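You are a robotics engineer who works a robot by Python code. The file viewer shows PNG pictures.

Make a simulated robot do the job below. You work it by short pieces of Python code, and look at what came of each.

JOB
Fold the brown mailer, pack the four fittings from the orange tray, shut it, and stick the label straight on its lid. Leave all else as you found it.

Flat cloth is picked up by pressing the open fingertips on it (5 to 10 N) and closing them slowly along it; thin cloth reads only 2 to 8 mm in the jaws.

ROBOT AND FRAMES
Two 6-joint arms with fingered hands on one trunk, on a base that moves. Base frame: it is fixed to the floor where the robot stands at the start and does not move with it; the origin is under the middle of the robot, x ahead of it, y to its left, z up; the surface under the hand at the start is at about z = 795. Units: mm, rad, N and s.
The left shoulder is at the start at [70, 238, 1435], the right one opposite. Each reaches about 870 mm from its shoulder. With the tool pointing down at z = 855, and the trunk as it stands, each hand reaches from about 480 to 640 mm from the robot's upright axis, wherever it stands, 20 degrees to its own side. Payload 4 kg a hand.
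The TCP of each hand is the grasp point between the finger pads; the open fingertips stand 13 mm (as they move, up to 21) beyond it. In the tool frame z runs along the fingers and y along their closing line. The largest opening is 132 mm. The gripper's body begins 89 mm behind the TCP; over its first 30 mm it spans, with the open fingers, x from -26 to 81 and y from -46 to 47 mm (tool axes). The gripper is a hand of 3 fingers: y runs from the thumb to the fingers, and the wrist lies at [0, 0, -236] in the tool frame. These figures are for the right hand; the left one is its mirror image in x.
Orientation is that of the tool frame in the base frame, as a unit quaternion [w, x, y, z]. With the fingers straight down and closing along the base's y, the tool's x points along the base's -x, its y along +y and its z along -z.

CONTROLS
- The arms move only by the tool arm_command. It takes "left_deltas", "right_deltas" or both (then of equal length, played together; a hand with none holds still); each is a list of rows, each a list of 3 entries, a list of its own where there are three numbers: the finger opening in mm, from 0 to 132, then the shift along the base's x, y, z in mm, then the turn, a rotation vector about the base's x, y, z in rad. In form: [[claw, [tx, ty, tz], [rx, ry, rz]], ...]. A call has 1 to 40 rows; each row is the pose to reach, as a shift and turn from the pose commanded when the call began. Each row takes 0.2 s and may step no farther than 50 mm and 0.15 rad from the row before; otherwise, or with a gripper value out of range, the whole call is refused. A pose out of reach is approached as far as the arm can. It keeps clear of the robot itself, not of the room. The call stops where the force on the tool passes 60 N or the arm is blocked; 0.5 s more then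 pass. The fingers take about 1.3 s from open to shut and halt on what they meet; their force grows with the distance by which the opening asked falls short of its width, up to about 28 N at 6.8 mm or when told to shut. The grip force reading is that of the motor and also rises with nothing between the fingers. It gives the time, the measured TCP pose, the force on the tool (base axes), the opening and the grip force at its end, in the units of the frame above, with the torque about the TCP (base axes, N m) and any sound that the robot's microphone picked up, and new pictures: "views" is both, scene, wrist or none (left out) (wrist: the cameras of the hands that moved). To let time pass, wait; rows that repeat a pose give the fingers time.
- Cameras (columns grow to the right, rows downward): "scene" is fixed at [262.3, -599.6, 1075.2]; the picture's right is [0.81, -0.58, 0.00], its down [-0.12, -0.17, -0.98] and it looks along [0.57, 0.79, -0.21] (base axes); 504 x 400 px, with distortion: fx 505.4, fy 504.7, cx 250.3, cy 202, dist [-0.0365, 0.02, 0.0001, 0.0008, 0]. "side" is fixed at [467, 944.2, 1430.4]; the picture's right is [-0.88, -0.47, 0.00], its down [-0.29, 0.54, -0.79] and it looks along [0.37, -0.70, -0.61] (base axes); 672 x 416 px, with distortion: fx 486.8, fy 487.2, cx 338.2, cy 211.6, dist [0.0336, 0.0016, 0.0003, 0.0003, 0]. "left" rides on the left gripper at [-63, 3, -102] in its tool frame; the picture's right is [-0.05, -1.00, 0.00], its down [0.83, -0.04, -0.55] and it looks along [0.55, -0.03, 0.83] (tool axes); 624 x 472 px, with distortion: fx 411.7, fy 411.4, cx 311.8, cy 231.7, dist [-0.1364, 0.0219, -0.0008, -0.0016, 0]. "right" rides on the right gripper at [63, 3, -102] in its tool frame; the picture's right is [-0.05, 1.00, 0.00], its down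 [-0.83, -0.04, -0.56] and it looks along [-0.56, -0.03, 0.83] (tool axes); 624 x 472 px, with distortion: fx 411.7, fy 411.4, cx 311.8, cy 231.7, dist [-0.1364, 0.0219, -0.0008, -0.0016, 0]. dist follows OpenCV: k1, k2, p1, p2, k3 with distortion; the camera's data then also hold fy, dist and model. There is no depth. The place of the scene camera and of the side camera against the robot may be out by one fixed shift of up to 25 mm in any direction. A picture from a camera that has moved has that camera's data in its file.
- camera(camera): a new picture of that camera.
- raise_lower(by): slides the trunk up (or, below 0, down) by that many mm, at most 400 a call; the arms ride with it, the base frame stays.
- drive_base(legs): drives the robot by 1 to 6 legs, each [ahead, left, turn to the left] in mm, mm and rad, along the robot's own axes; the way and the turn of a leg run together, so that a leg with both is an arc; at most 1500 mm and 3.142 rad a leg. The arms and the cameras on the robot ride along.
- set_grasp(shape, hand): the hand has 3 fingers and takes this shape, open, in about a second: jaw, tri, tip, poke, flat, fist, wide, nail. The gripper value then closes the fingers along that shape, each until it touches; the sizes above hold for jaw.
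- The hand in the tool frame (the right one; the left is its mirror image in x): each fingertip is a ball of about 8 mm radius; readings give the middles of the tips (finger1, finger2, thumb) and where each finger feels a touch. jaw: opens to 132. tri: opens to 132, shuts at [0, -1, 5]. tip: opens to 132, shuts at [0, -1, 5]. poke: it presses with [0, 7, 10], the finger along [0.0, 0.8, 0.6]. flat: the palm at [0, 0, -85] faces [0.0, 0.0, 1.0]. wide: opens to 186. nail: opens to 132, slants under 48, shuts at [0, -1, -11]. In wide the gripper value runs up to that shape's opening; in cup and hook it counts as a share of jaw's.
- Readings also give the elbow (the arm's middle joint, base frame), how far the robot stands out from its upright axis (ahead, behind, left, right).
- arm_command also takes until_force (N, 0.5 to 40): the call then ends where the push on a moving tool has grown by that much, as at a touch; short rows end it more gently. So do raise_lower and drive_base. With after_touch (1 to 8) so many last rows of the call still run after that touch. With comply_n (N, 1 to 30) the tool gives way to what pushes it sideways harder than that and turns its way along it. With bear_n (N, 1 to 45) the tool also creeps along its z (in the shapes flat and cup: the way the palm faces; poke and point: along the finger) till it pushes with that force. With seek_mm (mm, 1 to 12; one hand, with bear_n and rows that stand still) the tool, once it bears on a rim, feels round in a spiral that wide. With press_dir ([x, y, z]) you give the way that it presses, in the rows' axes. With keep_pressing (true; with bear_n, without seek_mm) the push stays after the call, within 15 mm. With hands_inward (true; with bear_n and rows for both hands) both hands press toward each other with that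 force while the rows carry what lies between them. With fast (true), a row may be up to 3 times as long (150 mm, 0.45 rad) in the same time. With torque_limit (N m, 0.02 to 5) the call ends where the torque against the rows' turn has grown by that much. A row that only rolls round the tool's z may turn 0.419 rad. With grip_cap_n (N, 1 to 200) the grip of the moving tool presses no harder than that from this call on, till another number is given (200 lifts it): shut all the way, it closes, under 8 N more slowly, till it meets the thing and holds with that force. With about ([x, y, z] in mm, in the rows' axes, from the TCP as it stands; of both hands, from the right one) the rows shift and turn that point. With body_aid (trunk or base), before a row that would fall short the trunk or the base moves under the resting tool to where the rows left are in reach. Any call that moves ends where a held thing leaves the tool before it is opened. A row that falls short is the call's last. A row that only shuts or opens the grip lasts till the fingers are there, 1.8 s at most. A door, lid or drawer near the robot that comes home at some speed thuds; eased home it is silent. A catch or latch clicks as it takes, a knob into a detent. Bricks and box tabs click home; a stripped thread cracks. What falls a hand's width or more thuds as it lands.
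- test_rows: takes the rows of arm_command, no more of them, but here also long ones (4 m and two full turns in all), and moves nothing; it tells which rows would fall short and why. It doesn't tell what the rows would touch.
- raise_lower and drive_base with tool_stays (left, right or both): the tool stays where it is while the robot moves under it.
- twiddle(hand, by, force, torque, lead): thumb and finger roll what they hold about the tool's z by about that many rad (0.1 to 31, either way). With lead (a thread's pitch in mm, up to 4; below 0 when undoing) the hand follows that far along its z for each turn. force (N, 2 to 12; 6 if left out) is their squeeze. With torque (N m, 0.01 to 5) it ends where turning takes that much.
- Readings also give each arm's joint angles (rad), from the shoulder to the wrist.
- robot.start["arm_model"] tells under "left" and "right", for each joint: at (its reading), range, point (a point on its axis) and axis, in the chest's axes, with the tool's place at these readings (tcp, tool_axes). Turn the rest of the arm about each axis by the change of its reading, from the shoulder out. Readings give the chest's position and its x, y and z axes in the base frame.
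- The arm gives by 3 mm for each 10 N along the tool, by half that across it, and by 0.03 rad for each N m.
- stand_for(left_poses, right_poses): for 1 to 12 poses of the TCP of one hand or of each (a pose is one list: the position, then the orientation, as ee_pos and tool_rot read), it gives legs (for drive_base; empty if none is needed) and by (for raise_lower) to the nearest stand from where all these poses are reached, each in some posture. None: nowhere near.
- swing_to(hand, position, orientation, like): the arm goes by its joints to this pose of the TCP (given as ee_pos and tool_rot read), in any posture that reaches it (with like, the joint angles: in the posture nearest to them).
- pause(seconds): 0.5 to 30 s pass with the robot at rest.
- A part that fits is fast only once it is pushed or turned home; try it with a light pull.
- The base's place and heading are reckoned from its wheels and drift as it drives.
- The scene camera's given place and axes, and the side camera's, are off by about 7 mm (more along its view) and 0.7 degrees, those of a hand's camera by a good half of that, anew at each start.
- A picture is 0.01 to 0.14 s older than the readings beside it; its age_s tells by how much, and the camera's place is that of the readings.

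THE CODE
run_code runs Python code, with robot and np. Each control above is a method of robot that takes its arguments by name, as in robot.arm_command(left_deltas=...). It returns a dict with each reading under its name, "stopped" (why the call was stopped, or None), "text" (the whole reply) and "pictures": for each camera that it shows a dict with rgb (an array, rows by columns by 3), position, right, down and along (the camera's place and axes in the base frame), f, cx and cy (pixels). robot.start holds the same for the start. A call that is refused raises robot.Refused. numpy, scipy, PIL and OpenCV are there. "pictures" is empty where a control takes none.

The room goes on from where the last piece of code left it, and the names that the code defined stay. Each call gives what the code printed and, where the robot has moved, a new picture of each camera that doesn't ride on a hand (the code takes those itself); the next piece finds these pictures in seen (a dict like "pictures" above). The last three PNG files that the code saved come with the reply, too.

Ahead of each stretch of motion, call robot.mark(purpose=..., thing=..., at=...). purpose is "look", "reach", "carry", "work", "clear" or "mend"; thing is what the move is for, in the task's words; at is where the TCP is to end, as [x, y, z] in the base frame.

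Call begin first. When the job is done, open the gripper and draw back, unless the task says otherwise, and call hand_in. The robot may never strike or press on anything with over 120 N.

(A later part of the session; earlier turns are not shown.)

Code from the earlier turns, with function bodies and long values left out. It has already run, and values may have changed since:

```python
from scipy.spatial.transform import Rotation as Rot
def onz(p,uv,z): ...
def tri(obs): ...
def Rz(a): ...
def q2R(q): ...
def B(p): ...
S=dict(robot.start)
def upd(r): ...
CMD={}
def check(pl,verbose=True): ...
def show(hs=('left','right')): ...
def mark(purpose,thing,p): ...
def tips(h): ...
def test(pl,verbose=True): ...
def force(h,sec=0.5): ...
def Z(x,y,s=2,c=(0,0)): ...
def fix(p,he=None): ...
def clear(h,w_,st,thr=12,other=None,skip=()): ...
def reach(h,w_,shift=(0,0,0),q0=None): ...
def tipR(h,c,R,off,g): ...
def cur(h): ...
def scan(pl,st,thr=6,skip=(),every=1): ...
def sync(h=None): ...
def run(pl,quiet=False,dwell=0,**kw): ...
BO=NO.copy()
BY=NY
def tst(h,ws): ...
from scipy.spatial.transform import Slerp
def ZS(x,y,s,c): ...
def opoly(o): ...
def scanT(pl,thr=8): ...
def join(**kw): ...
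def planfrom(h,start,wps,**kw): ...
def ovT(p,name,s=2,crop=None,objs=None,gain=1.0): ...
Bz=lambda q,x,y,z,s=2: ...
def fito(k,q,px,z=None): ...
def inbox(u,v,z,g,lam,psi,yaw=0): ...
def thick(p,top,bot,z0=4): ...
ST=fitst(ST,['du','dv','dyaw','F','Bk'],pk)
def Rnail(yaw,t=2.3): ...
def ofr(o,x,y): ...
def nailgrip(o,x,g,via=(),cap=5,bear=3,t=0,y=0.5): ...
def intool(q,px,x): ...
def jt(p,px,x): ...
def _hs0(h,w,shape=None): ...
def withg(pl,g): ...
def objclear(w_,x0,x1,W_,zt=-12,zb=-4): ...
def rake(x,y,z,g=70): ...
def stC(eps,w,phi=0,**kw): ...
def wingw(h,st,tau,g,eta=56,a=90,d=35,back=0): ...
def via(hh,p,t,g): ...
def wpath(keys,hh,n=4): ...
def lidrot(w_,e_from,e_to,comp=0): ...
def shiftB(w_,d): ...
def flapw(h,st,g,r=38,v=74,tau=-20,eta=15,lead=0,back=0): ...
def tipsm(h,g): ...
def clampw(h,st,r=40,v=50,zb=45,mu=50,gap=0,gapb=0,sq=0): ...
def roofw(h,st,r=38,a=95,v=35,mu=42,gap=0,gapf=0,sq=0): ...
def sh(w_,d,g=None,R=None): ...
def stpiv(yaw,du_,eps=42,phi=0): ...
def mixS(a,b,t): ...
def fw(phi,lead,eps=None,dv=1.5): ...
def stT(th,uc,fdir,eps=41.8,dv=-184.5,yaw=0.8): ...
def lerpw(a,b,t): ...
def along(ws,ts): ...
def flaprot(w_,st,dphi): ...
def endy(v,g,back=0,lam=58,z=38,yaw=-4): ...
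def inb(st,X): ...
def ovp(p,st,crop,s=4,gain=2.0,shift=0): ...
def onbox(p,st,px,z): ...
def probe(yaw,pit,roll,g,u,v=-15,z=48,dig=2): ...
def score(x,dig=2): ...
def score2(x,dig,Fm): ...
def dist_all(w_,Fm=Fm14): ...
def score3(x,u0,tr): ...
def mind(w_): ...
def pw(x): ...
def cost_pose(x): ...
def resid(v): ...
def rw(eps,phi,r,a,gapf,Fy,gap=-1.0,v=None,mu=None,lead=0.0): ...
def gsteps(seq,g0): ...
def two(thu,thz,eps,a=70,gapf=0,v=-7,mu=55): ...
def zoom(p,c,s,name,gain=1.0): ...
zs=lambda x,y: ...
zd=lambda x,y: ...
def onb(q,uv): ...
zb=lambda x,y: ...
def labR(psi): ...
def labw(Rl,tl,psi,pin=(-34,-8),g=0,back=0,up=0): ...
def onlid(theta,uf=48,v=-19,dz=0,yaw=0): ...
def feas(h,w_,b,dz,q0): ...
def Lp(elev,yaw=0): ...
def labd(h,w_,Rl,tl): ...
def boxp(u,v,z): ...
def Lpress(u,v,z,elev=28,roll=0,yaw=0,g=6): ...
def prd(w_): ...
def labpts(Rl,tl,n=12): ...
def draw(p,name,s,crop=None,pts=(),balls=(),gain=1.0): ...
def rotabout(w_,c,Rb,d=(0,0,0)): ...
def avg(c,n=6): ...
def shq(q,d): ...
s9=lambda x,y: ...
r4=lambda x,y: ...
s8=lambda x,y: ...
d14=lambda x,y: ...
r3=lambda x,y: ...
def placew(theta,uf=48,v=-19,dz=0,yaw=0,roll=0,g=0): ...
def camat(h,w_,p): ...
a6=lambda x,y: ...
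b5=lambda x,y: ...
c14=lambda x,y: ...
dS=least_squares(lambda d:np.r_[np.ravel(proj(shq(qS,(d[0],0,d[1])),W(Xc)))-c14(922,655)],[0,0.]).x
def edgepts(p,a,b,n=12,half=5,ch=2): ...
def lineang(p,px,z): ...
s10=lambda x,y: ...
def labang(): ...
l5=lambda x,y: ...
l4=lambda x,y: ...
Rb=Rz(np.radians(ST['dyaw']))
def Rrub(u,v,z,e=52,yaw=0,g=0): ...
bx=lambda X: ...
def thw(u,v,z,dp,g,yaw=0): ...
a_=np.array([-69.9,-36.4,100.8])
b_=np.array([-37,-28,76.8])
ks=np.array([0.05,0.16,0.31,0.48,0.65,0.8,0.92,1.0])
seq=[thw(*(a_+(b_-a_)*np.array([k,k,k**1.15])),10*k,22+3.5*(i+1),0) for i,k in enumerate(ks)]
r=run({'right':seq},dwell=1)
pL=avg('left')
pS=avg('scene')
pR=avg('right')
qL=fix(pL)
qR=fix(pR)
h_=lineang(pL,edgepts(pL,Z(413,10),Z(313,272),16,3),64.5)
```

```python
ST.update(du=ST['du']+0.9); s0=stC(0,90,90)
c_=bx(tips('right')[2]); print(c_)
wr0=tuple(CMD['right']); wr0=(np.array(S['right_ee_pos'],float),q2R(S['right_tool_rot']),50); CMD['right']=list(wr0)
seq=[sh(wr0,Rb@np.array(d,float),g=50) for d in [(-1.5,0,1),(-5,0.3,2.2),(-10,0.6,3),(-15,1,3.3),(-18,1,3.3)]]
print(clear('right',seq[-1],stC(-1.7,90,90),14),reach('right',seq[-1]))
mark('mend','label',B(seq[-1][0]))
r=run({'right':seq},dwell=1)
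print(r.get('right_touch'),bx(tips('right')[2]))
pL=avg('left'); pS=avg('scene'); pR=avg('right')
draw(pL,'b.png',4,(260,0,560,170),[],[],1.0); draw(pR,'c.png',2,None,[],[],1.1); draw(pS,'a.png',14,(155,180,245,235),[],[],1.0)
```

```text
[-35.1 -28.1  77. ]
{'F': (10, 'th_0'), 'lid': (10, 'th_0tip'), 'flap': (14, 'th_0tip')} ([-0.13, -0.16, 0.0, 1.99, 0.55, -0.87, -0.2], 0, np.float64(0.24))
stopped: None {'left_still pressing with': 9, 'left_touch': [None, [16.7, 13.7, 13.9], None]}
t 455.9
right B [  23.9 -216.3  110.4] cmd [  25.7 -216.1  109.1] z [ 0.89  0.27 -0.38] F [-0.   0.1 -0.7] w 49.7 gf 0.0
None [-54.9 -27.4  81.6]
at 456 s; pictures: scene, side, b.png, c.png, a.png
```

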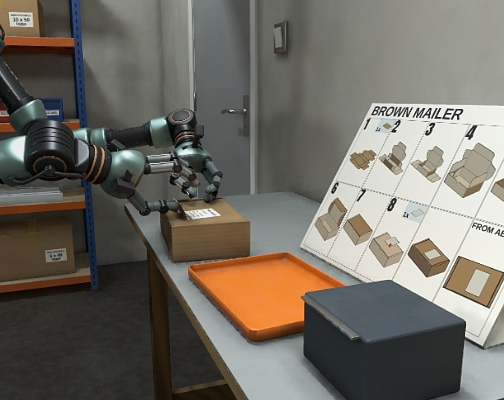

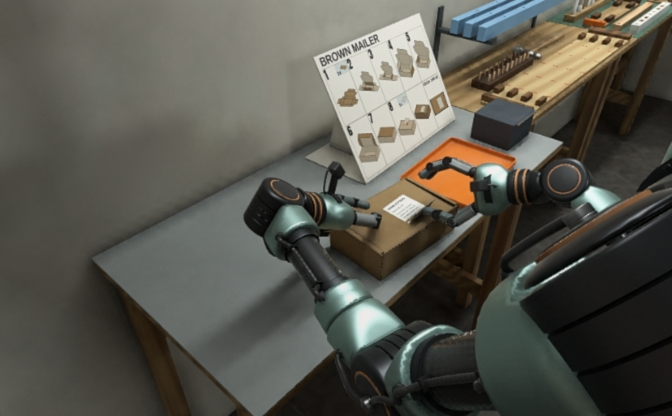

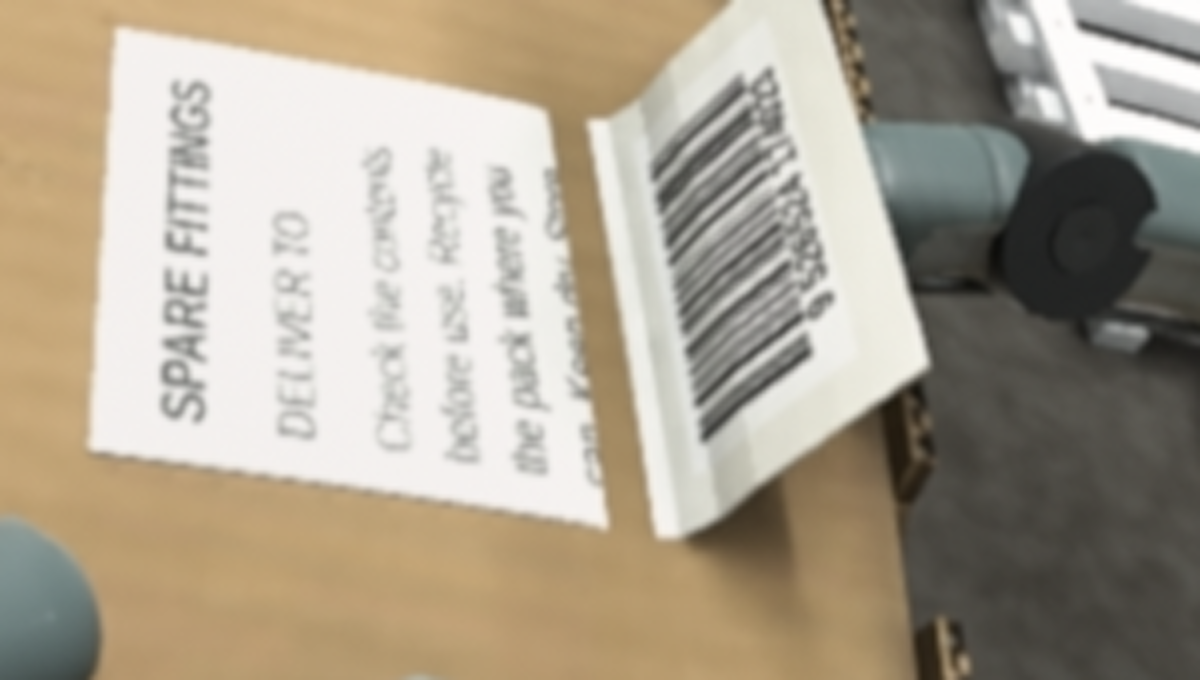

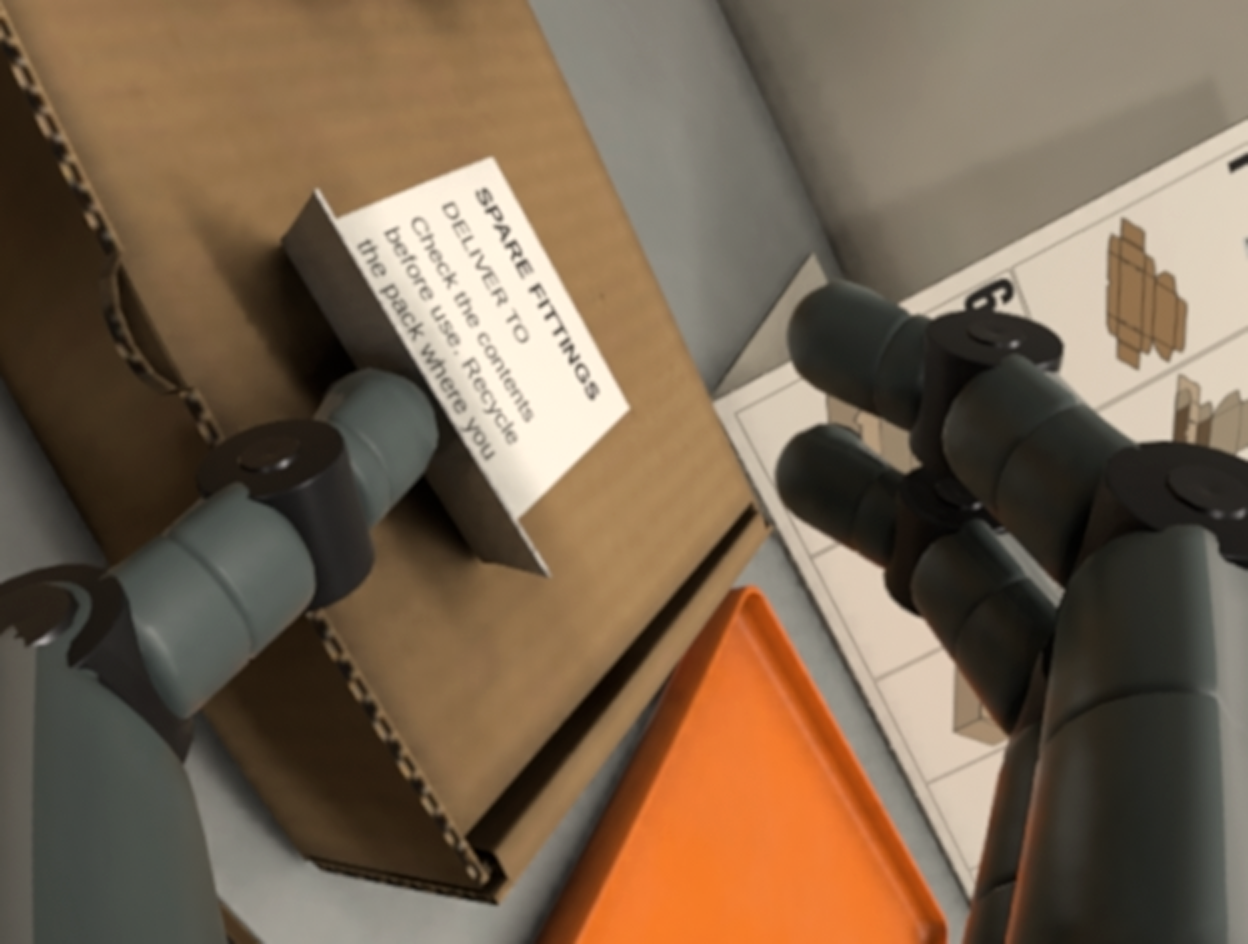

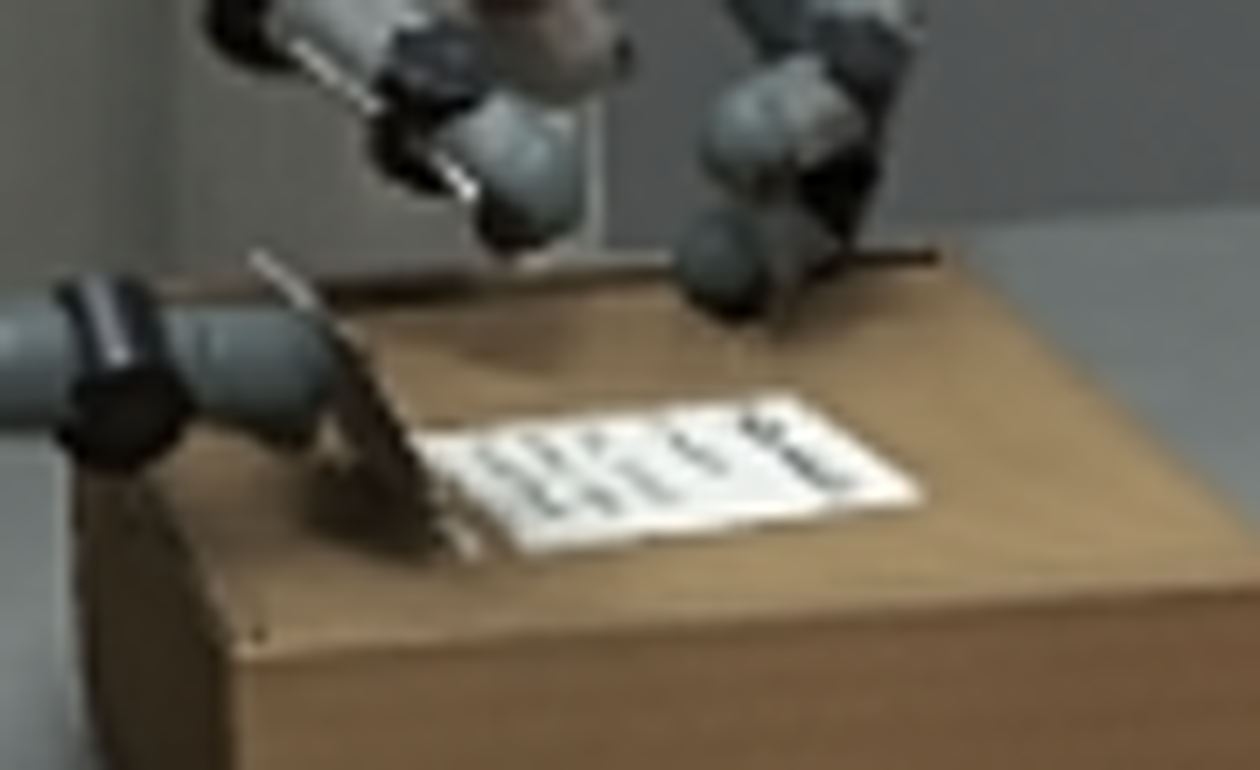

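```python
qL=fix(pL); qR=fix(pR); l4=lambda x,y:np.array(ZS(x,y,4,(260,0)))
print('hinge',lineang(pL,edgepts(pL,Z(413,10),Z(313,272),16,3),64.5))
print('far edge',lineang(pL,edgepts(pL,Z(579,22),Z(565,216),16,3),64.3))
qS2=shq(fix(pS),(dS[0],0,dS[1])); s14=lambda x,y:np.array(ZS(x,y,14,(155,180)))
for k,o in dict(NL=[(qL,l4(931,368)),(qR,Z(317,188))],NL2=[(qL,l4(931,368)),(qS2,s14(252,252))],NR=[(qR,Z(550,576)),(qS2,s14(385,375))],bendL=[(qL,l4(680,538)),(qR,Z(281,243))],FL=[(qL,l4(88,450)),(qR,Z(493,157))],FR=[(qL,l4(118,27)),(qR,Z(630,408))]).items():
    X,e=tri(o); print(k,bx(B(X)),np.round(e,1))
def flapw_(a,psi,g,s=19.5,v=-22,ub=-37,yaw=5,thumbfix=True):
    "pinch on the standing end: a = its slope, s = mm up from the bend"
    Ry=Rz(np.radians(ST['dyaw']+yaw)); ca,sa=np.cos(np.radians(a)),np.sin(np.radians(a))
    n=Ry@np.array([sa,0,ca]); d=Ry@np.array([ca,0,-sa]); vv=Ry@np.array([0,1.,0])
    z=np.cos(np.radians(psi))*d+np.sin(np.radians(psi))*vv; R=np.array([np.cross(n,z),n,z]).T
    c=boxp(ub,v,63)-d*s
    return tipR('right',c-n*8.6,R,tipsm('right',g)[2],g)
for a,psi in [(55,15),(55,22),(60,15),(60,22),(65,22)]:
    w_=flapw_(a,psi,0); w2=flapw_(a,psi,30)
    print(a,psi,bx(B(w_[0]+w_[1]@tipsm('right',0)[2])),clear('right',w_,stC(-1.7,90,90),8,cur('left')),reach('right',w_),tst('right',[w2,w_])[:70])
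```

```text
hinge (array([66.4, -0.4]), np.float64(0.06), np.float64(0.05))
far edge (array([ 26.1, -16.4]), np.float64(5.24), np.float64(0.06))
NL [-51.1   7.4  89.9] [0.4 0.4]
NL2 [-49.3   9.7  91.2] [0.8 0.8]
NR [-41.6 -60.5  87.4] [0.9 0.9]
bendL [-38.4   8.2  61.2] [0.1 0.1]
FL [23.4 13.7 63.7] [0.2 0.2]
FR [ 29.  -52.6  64.1] [0. 0.]
55 15 [-55.2 -23.6  74. ] {'F': (6, 'th_0tip'), 'lid': (3, 'th_0tip'), 'flap': (6, 'th_0tip')} ([0.14, -0.26, 0.0, 1.91, 0.15, -1.54, -0.33], 0, np.float64(0.14)) right hand would fall short: row 1, 2 (row 1: the arm would meet the r
55 22 [-55.2 -23.6  74. ] {'F': (6, 'th_0tip'), 'lid': (3, 'th_0tip'), 'flap': (6, 'th_0tip')} ([0.17, -0.15, 0.0, 1.86, 0.38, -1.55, -0.3], 0, np.float64(0.25)) ok
60 15 [-54.1 -23.5  75.6] {'F': (7, 'th_0tip'), 'lid': (5, 'th_0tip')} ([0.21, -0.27, 0.0, 1.86, 0.12, -1.63, -0.29], 0, np.float64(0.14)) right hand would fall short: row 1, 2 (row 1: the arm would meet the r
60 22 [-54.1 -23.5  75.6] {'F': (7, 'th_0tip'), 'lid': (5, 'th_0tip')} ([0.24, -0.16, 0.0, 1.82, 0.34, -1.64, -0.25], 0, np.float64(0.25)) ok
65 22 [-53.  -23.4  77. ] {'lid': (6, 'th_0tip')} ([0.3, -0.16, 0.0, 1.76, 0.32, -1.72, -0.21], 0, np.float64(0.24)) ok
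at 456 s; pictures: scene, side
```

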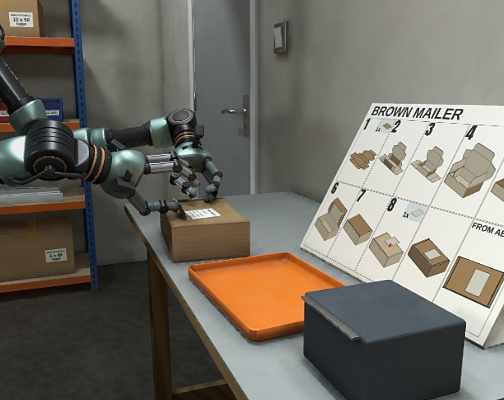

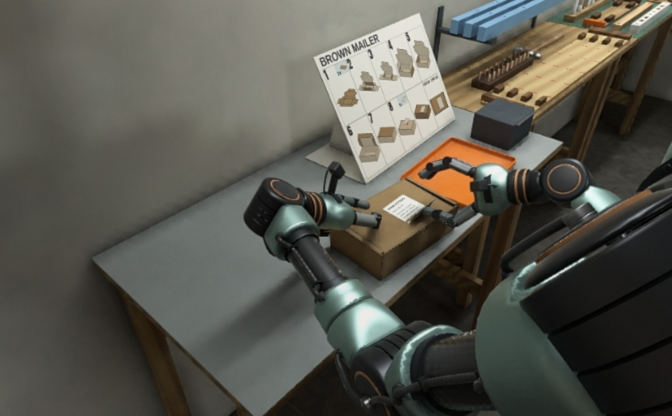

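```python
wE=lambda g: flapw_(66,27,g,s=19,v=-24,ub=-36)
R1=Rz(BY).T@wE(4)[1]; R0_=Rz(BY).T@CMD['right'][1]; th0=B(CMD['right'][0]+CMD['right'][1]@tipsm('right',50)[2]); th1=B(wE(4)[0]+wE(4)[1]@tipsm('right',4)[2])
sl=Slerp([0,1],Rot.from_matrix(np.array([R0_,R1]))); print(np.degrees(np.linalg.norm(Rot.from_matrix(R1@R0_.T).as_rotvec())),bx(th0),bx(th1))
ks=[0.05,0.16,0.3,0.45,0.6,0.74,0.86,0.95,1.0,1.0]; gs=[50,50,46,41,35,29,23,17,11,6]
seq=[tipR('right',th0+(th1-th0)*k+Rb@np.array([-1.5,0,1.0])*np.sin(np.pi*k),sl(k).as_matrix(),tipsm('right',g)[2],g) for k,g in zip(ks,gs)]
scan({'right':seq},stC(-1.7,90,90),10); check({'right':seq})
mark('mend','label',B(seq[-1][0]))
r=run({'right':seq},dwell=1,grip_cap_n=4)
print(r.get('right_touch'),[bx(t) for t in tips('right')])
pL=avg('left'); pS=avg('scene'); pR=avg('right')
draw(pL,'b.png',4,(260,0,560,170),[],[],1.0); draw(pR,'c.png',2,None,[],[],1.1); draw(pS,'a.png',14,(155,170,245,235),[],[],1.0)
```

```text
43.713632484108885 [-55.4 -27.3  82.4] [-51.5 -25.4  76.9]
right clear: {'lid': (6, 'th_0tip', 7)}
right rows 10 min margin 0.25 at 0, err 0.0, max dq 0.14 q [ 0.34 -0.09  0.    1.69  0.47 -1.72 -0.19]
stopped: None {'left_still pressing with': 9, 'left_touch': [None, [16.5, 14.2, 14.1], None]}
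t 458.7
right B [  26.  -201.7   83.4] cmd [  25.1 -201.6   84.7] z [ 0.34  0.46 -0.82] F [ 0.5 -0.3  0.2] w 7.5 gf 0.1
None [array([-34.2, -12.2,  88.2]), array([-25.8, -34.1,  80.1]), array([-49.6, -25.4,  76.7])]
at 459 s; pictures: scene, side, b.png, c.png, a.png
```

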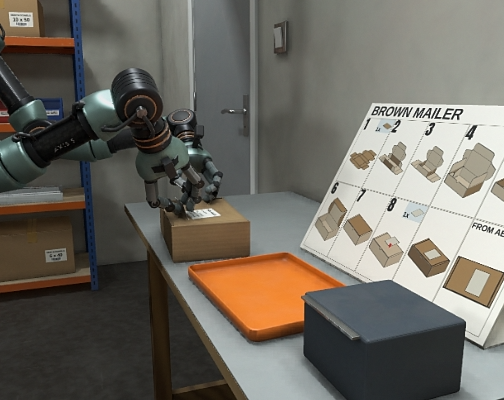

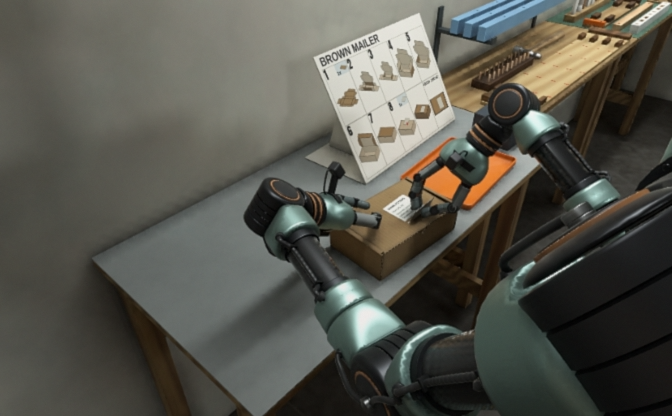

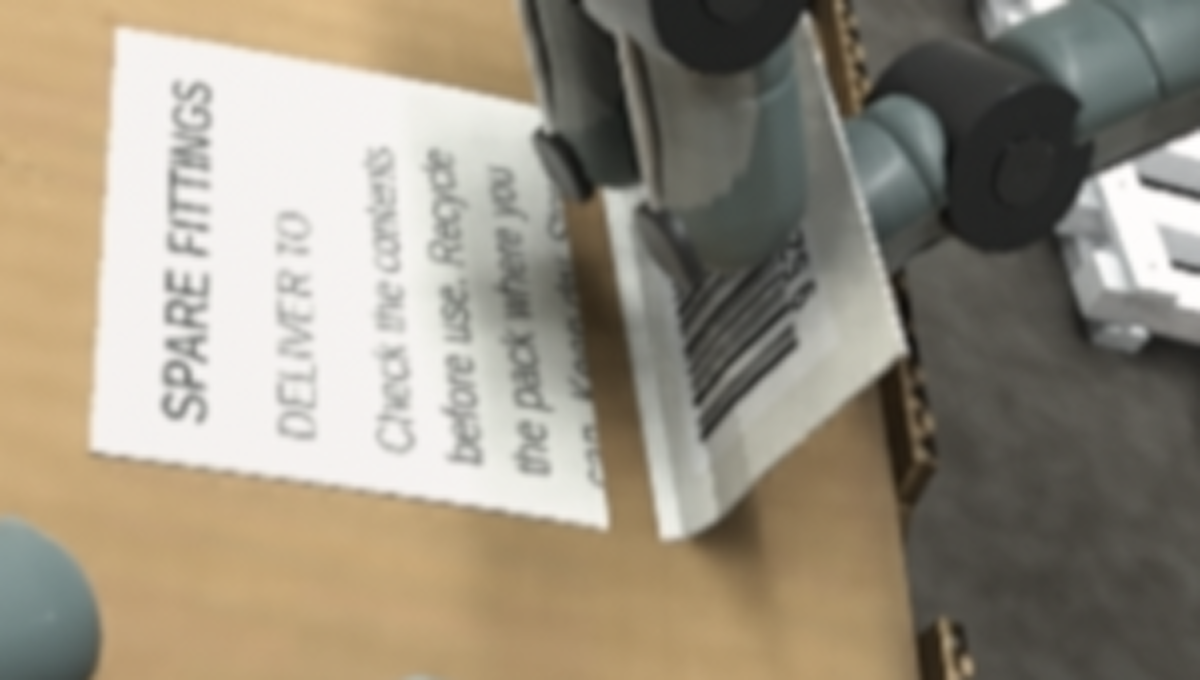

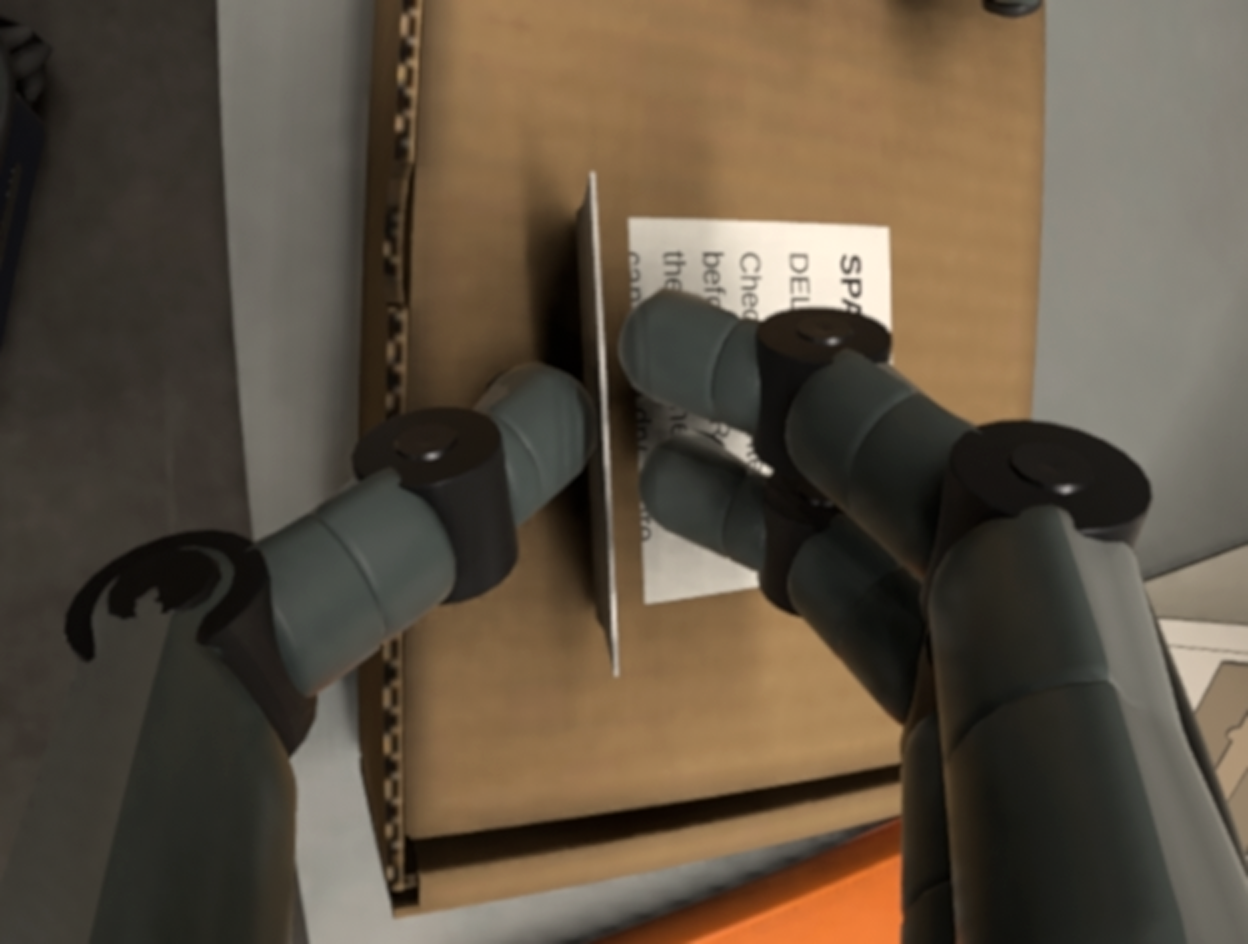

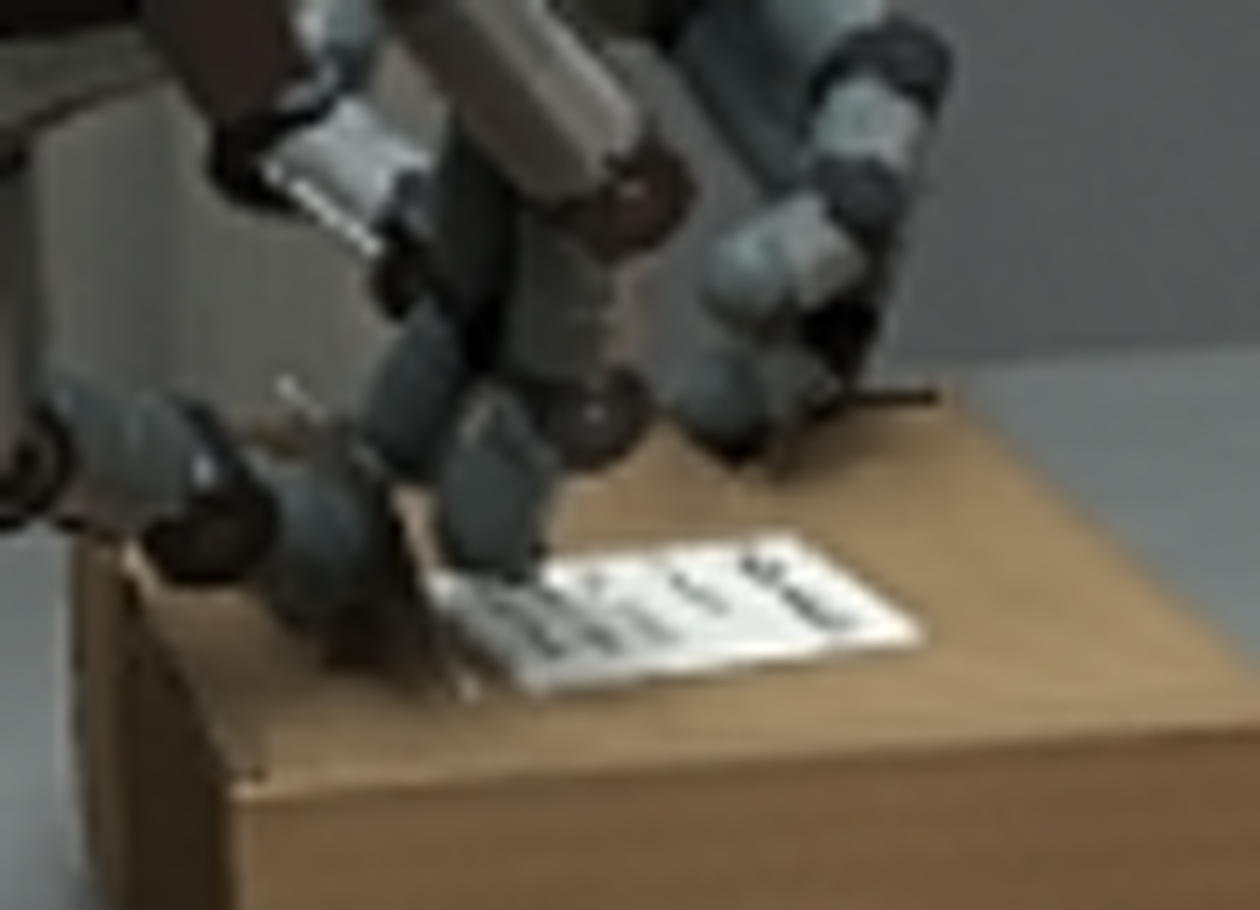

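```python
mark('mend','label',B(CMD['right'][0]))
r=upd(robot.arm_command(right_deltas=[[0,[0,0,0],[0,0,0]]],grip_cap_n=3.5)); CMD['right'][2]=0; sync(); show(['right']); print(r.get('right_touch'),S['right_fingertips'])
wr0=tuple(CMD['right'])
seq=[sh(wr0,Rb@np.array(d,float),g=0) for d in [(0,0,2),(0.3,0,4.5),(0.8,0,7),(1.5,0,9)]]
mark('mend','label',B(seq[-1][0]))
r=run({'right':seq},until_force=5)
print(r.get('right_touch'),[bx(t) for t in tips('right')]); show(['left'])
pL=avg('left'); pS=avg('scene'); pR=avg('right')
draw(pL,'b.png',4,(260,0,560,170),[],[],1.0); draw(pR,'c.png',2,None,[],[],1.1); draw(pS,'a.png',14,(155,170,245,235),[],[],1.0)
```

```text
right B [  26.  -201.5   83.2] cmd [  26.3 -201.2   82.9] z [ 0.34  0.46 -0.82] F [-1.7 -1.6  0.5] w 0.0 gf 3.4
[[11.1, 0.6, 5.7], [-11.3, 0.2, 2.6], [-1.5, 0.1, 6.2]] [[12.1, 8.0, 5.6], [-12.2, 7.0, 5.5], [0.3, -8.1, 4.0]]
stopped: None {'left_still pressing with': 9, 'left_touch': [None, [15.8, 14.3, 14.2], None], 'right_touch': [[12.3, 0.0, 5.5], [-12.0, -1.1, 3.8], [0.4, -0.4, 6.0]]}
t 461.0
right B [  26.8 -201.3   92.8] cmd [  27.8 -201.2   91.9] z [ 0.34  0.46 -0.82] F [-0.1 -2.1  0.5] w 0.0 gf 3.0
[[12.3, 0.0, 5.5], [-12.0, -1.1, 3.8], [0.4, -0.4, 6.0]] [array([-35.8, -11.7,  96.1]), array([-30.3, -34.3,  85.8]), array([-47. , -24.5,  86.4])]
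left B [  80.6 -111.4   86.3] cmd [  80.7 -112.    84.7] z [-0.03 -0.87 -0.5 ] F [-0.9  0.3  8.6] w 15.7 gf 0.1
at 461 s; pictures: scene, side, b.png, c.png, a.png
```

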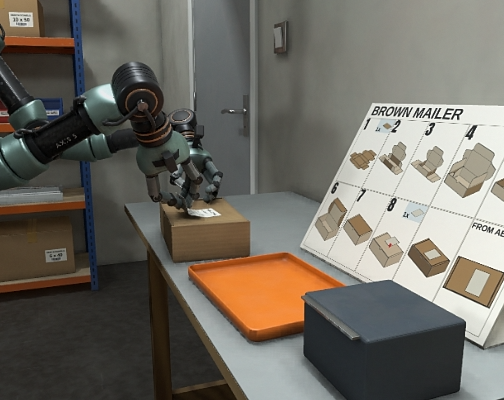

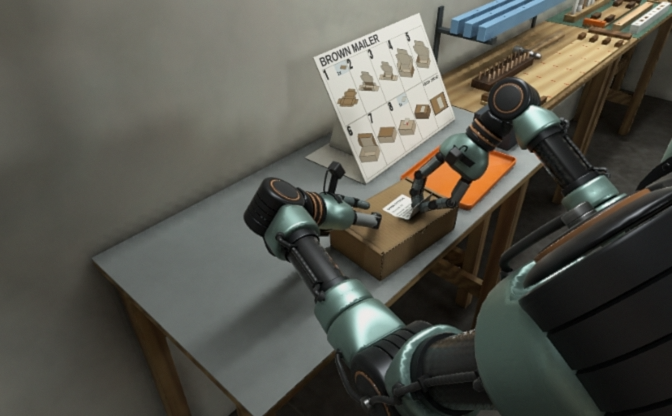

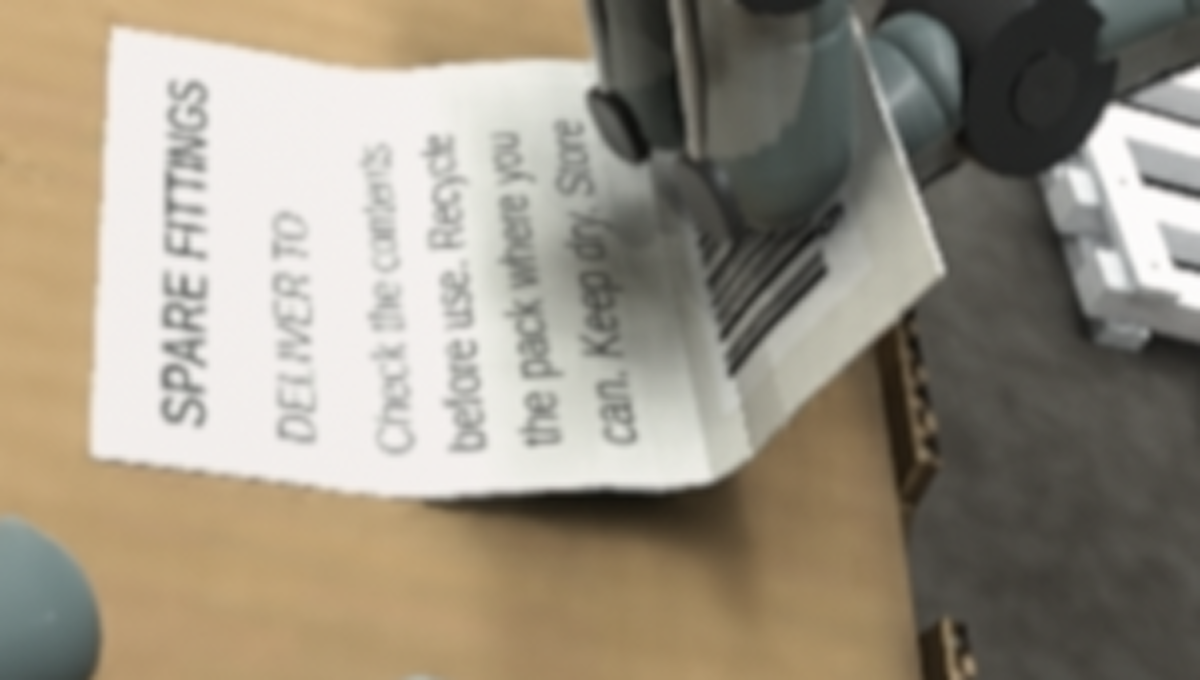

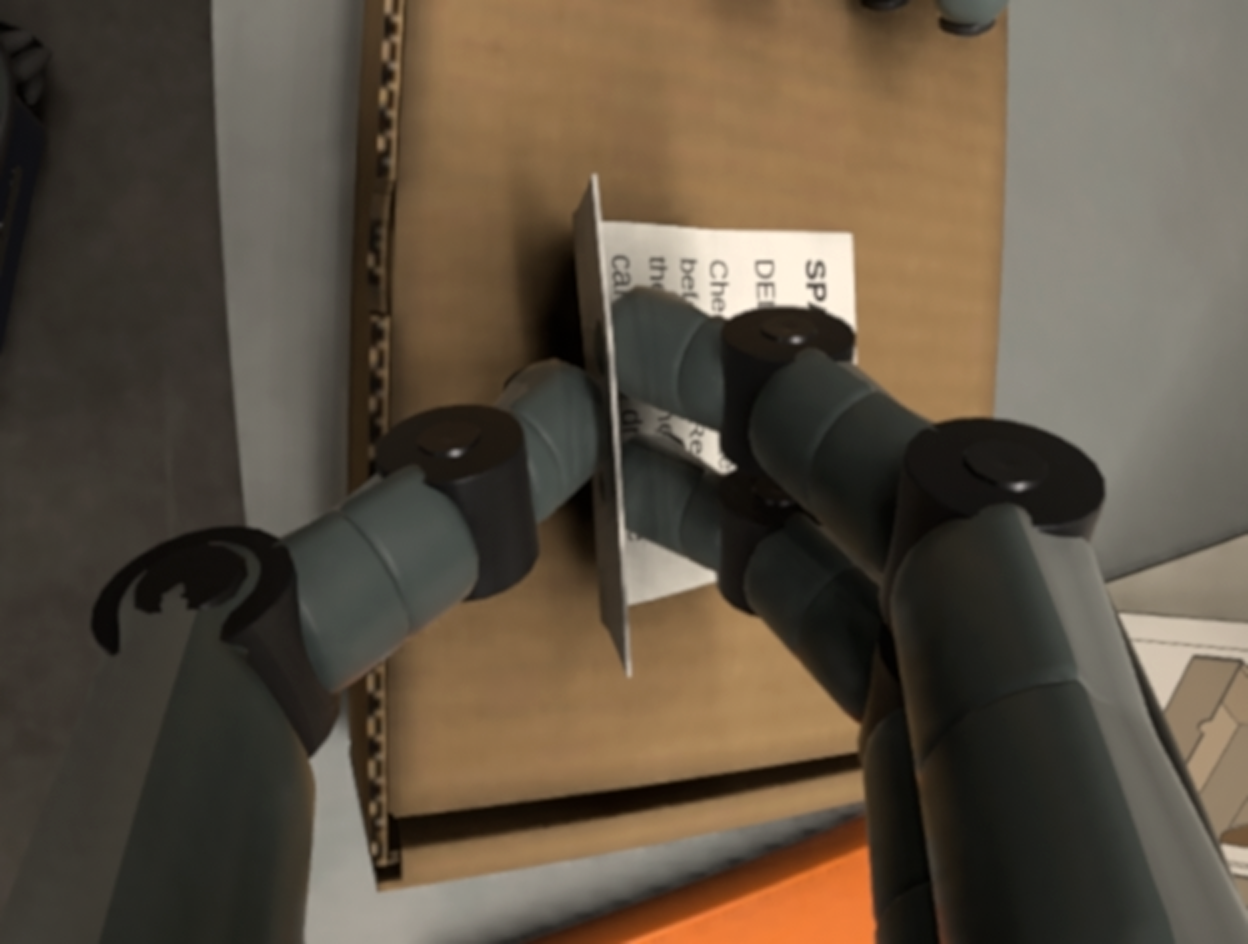

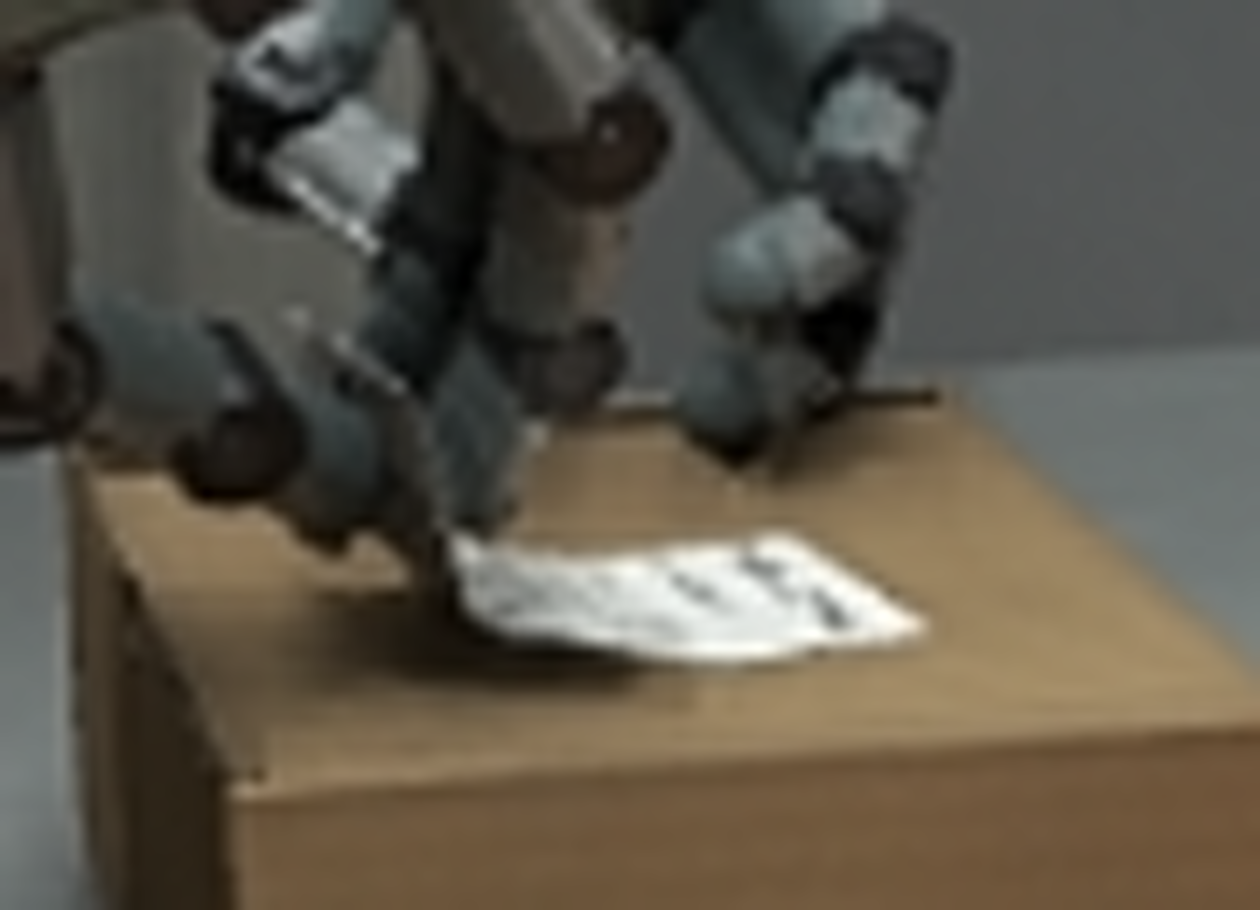

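```python
def pinchw(u,v,z,a,yaw,psi=27,g=0):
    Ry=Rz(np.radians(ST['dyaw']+yaw)); ca,sa=np.cos(np.radians(a)),np.sin(np.radians(a))
    n=Ry@np.array([sa,0,ca]); d=Ry@np.array([ca,0,-sa]); vv=Ry@np.array([0,1.,0])
    z_=np.cos(np.radians(psi))*d+np.sin(np.radians(psi))*vv; R=np.array([np.cross(n,z_),n,z_]).T
    return tipR('right',boxp(u,v,z),R,(0,0,4.3),g)
pc=bx(B(CMD['right'][0]+CMD['right'][1]@np.array([0,0,4.3]))); print(pc)
print(np.degrees(Rot.from_matrix(pinchw(*pc,66,5)[1]@CMD['right'][1].T).as_rotvec()).round(1))
K=[(-38,-23,94,65,5),(-36,-22.7,100,63,5),(-34,-22.5,106,61,5),(-32,-22.3,113,59,5),(-29.5,-22,120,56,5),(-26.5,-22,127,53,5),(-23.5,-22,134,50,5),(-20.5,-22,141,46,4.5),(-17,-21.5,145,42,3.5),(-15,-21,146,39,2)]
seq=[pinchw(*k) for k in K]
check({'right':seq}); print(test({'right':seq})); scan({'right':seq},stC(-1.7,90,90),14)
for a,yw in ((60,0),(45,0),(60,-3),(35,0)):
    w_=pinchw(-25,-20,90,a,yw); print(a,yw,reach('right',w_),tst('right',[w_])[:50])
```

```text
[-39.4 -23.5  89. ]
[ 0.3 -0.1  0. ]
right rows 10 min margin 0.27 at 0, err 0.0, max dq 0.08 q [ 0.17 -0.11  0.    1.94  0.55 -1.37 -0.35]
True
right clear: {}
60 0 ([0.29, -0.13, 0.0, 1.75, 0.41, -1.61, -0.17], 0, np.float64(0.27)) ok
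45 0 ([0.13, -0.12, 0.0, 1.86, 0.49, -1.34, -0.34], 0, np.float64(0.28)) ok
60 -3 ([0.27, -0.15, 0.0, 1.78, 0.37, -1.59, -0.13], 0, np.float64(0.25)) ok
35 0 ([0.03, -0.11, 0.0, 1.88, 0.59, -1.14, -0.49], 0, np.float64(0.29)) ok
at 461 s; pictures: scene, side
```

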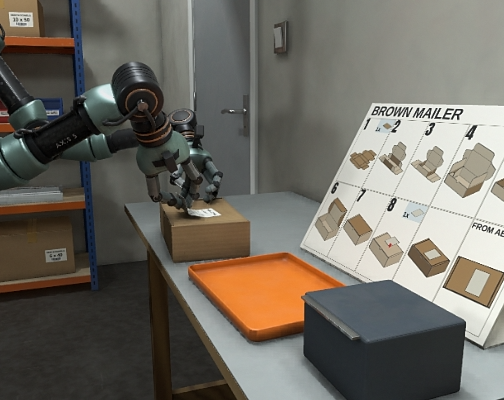

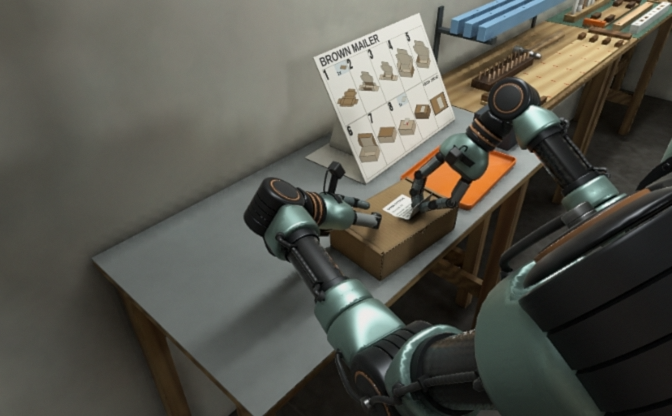

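```python
mark('mend','label',B(seq[-1][0]))
r=run({'right':seq[:5]},until_force=5,grip_cap_n=2)
print(r.get('right_touch'),S['right_fingertips']); show(['left'])
pL=avg('left'); pS=avg('scene'); pR=avg('right')
draw(pL,'b.png',4,(260,0,560,170),[],[],1.0); draw(pR,'c.png',2,None,[],[],1.1); draw(pS,'a.png',14,(155,160,245,235),[],[],1.0)
```

```text
stopped: None {'left_still pressing with': 9, 'left_touch': [None, [15.6, 13.7, 15.4], None], 'right_touch': [[11.8, 0.5, 6.0], [-12.5, -0.6, 4.5], [0.1, -0.1, 4.9]]}
t 462.7
right B [  36.3 -199.4  123.8] cmd [  36.3 -199.9  123.2] z [ 0.48  0.48 -0.74] F [-0.  -0.3  0.6] w 0.0 gf 2.0
[[11.8, 0.5, 6.0], [-12.5, -0.6, 4.5], [0.1, -0.1, 4.9]] [[12.5, 7.1, 5.8], [-11.9, 7.2, 4.3], [-0.2, -6.5, 5.1]]
left B [  80.4 -111.2   87.3] cmd [  80.4 -112.2   85.5] z [-0.03 -0.87 -0.5 ] F [0.1 1.6 9.2] w 14.2 gf 0.0
at 463 s; pictures: scene, side, b.png, c.png, a.png
```

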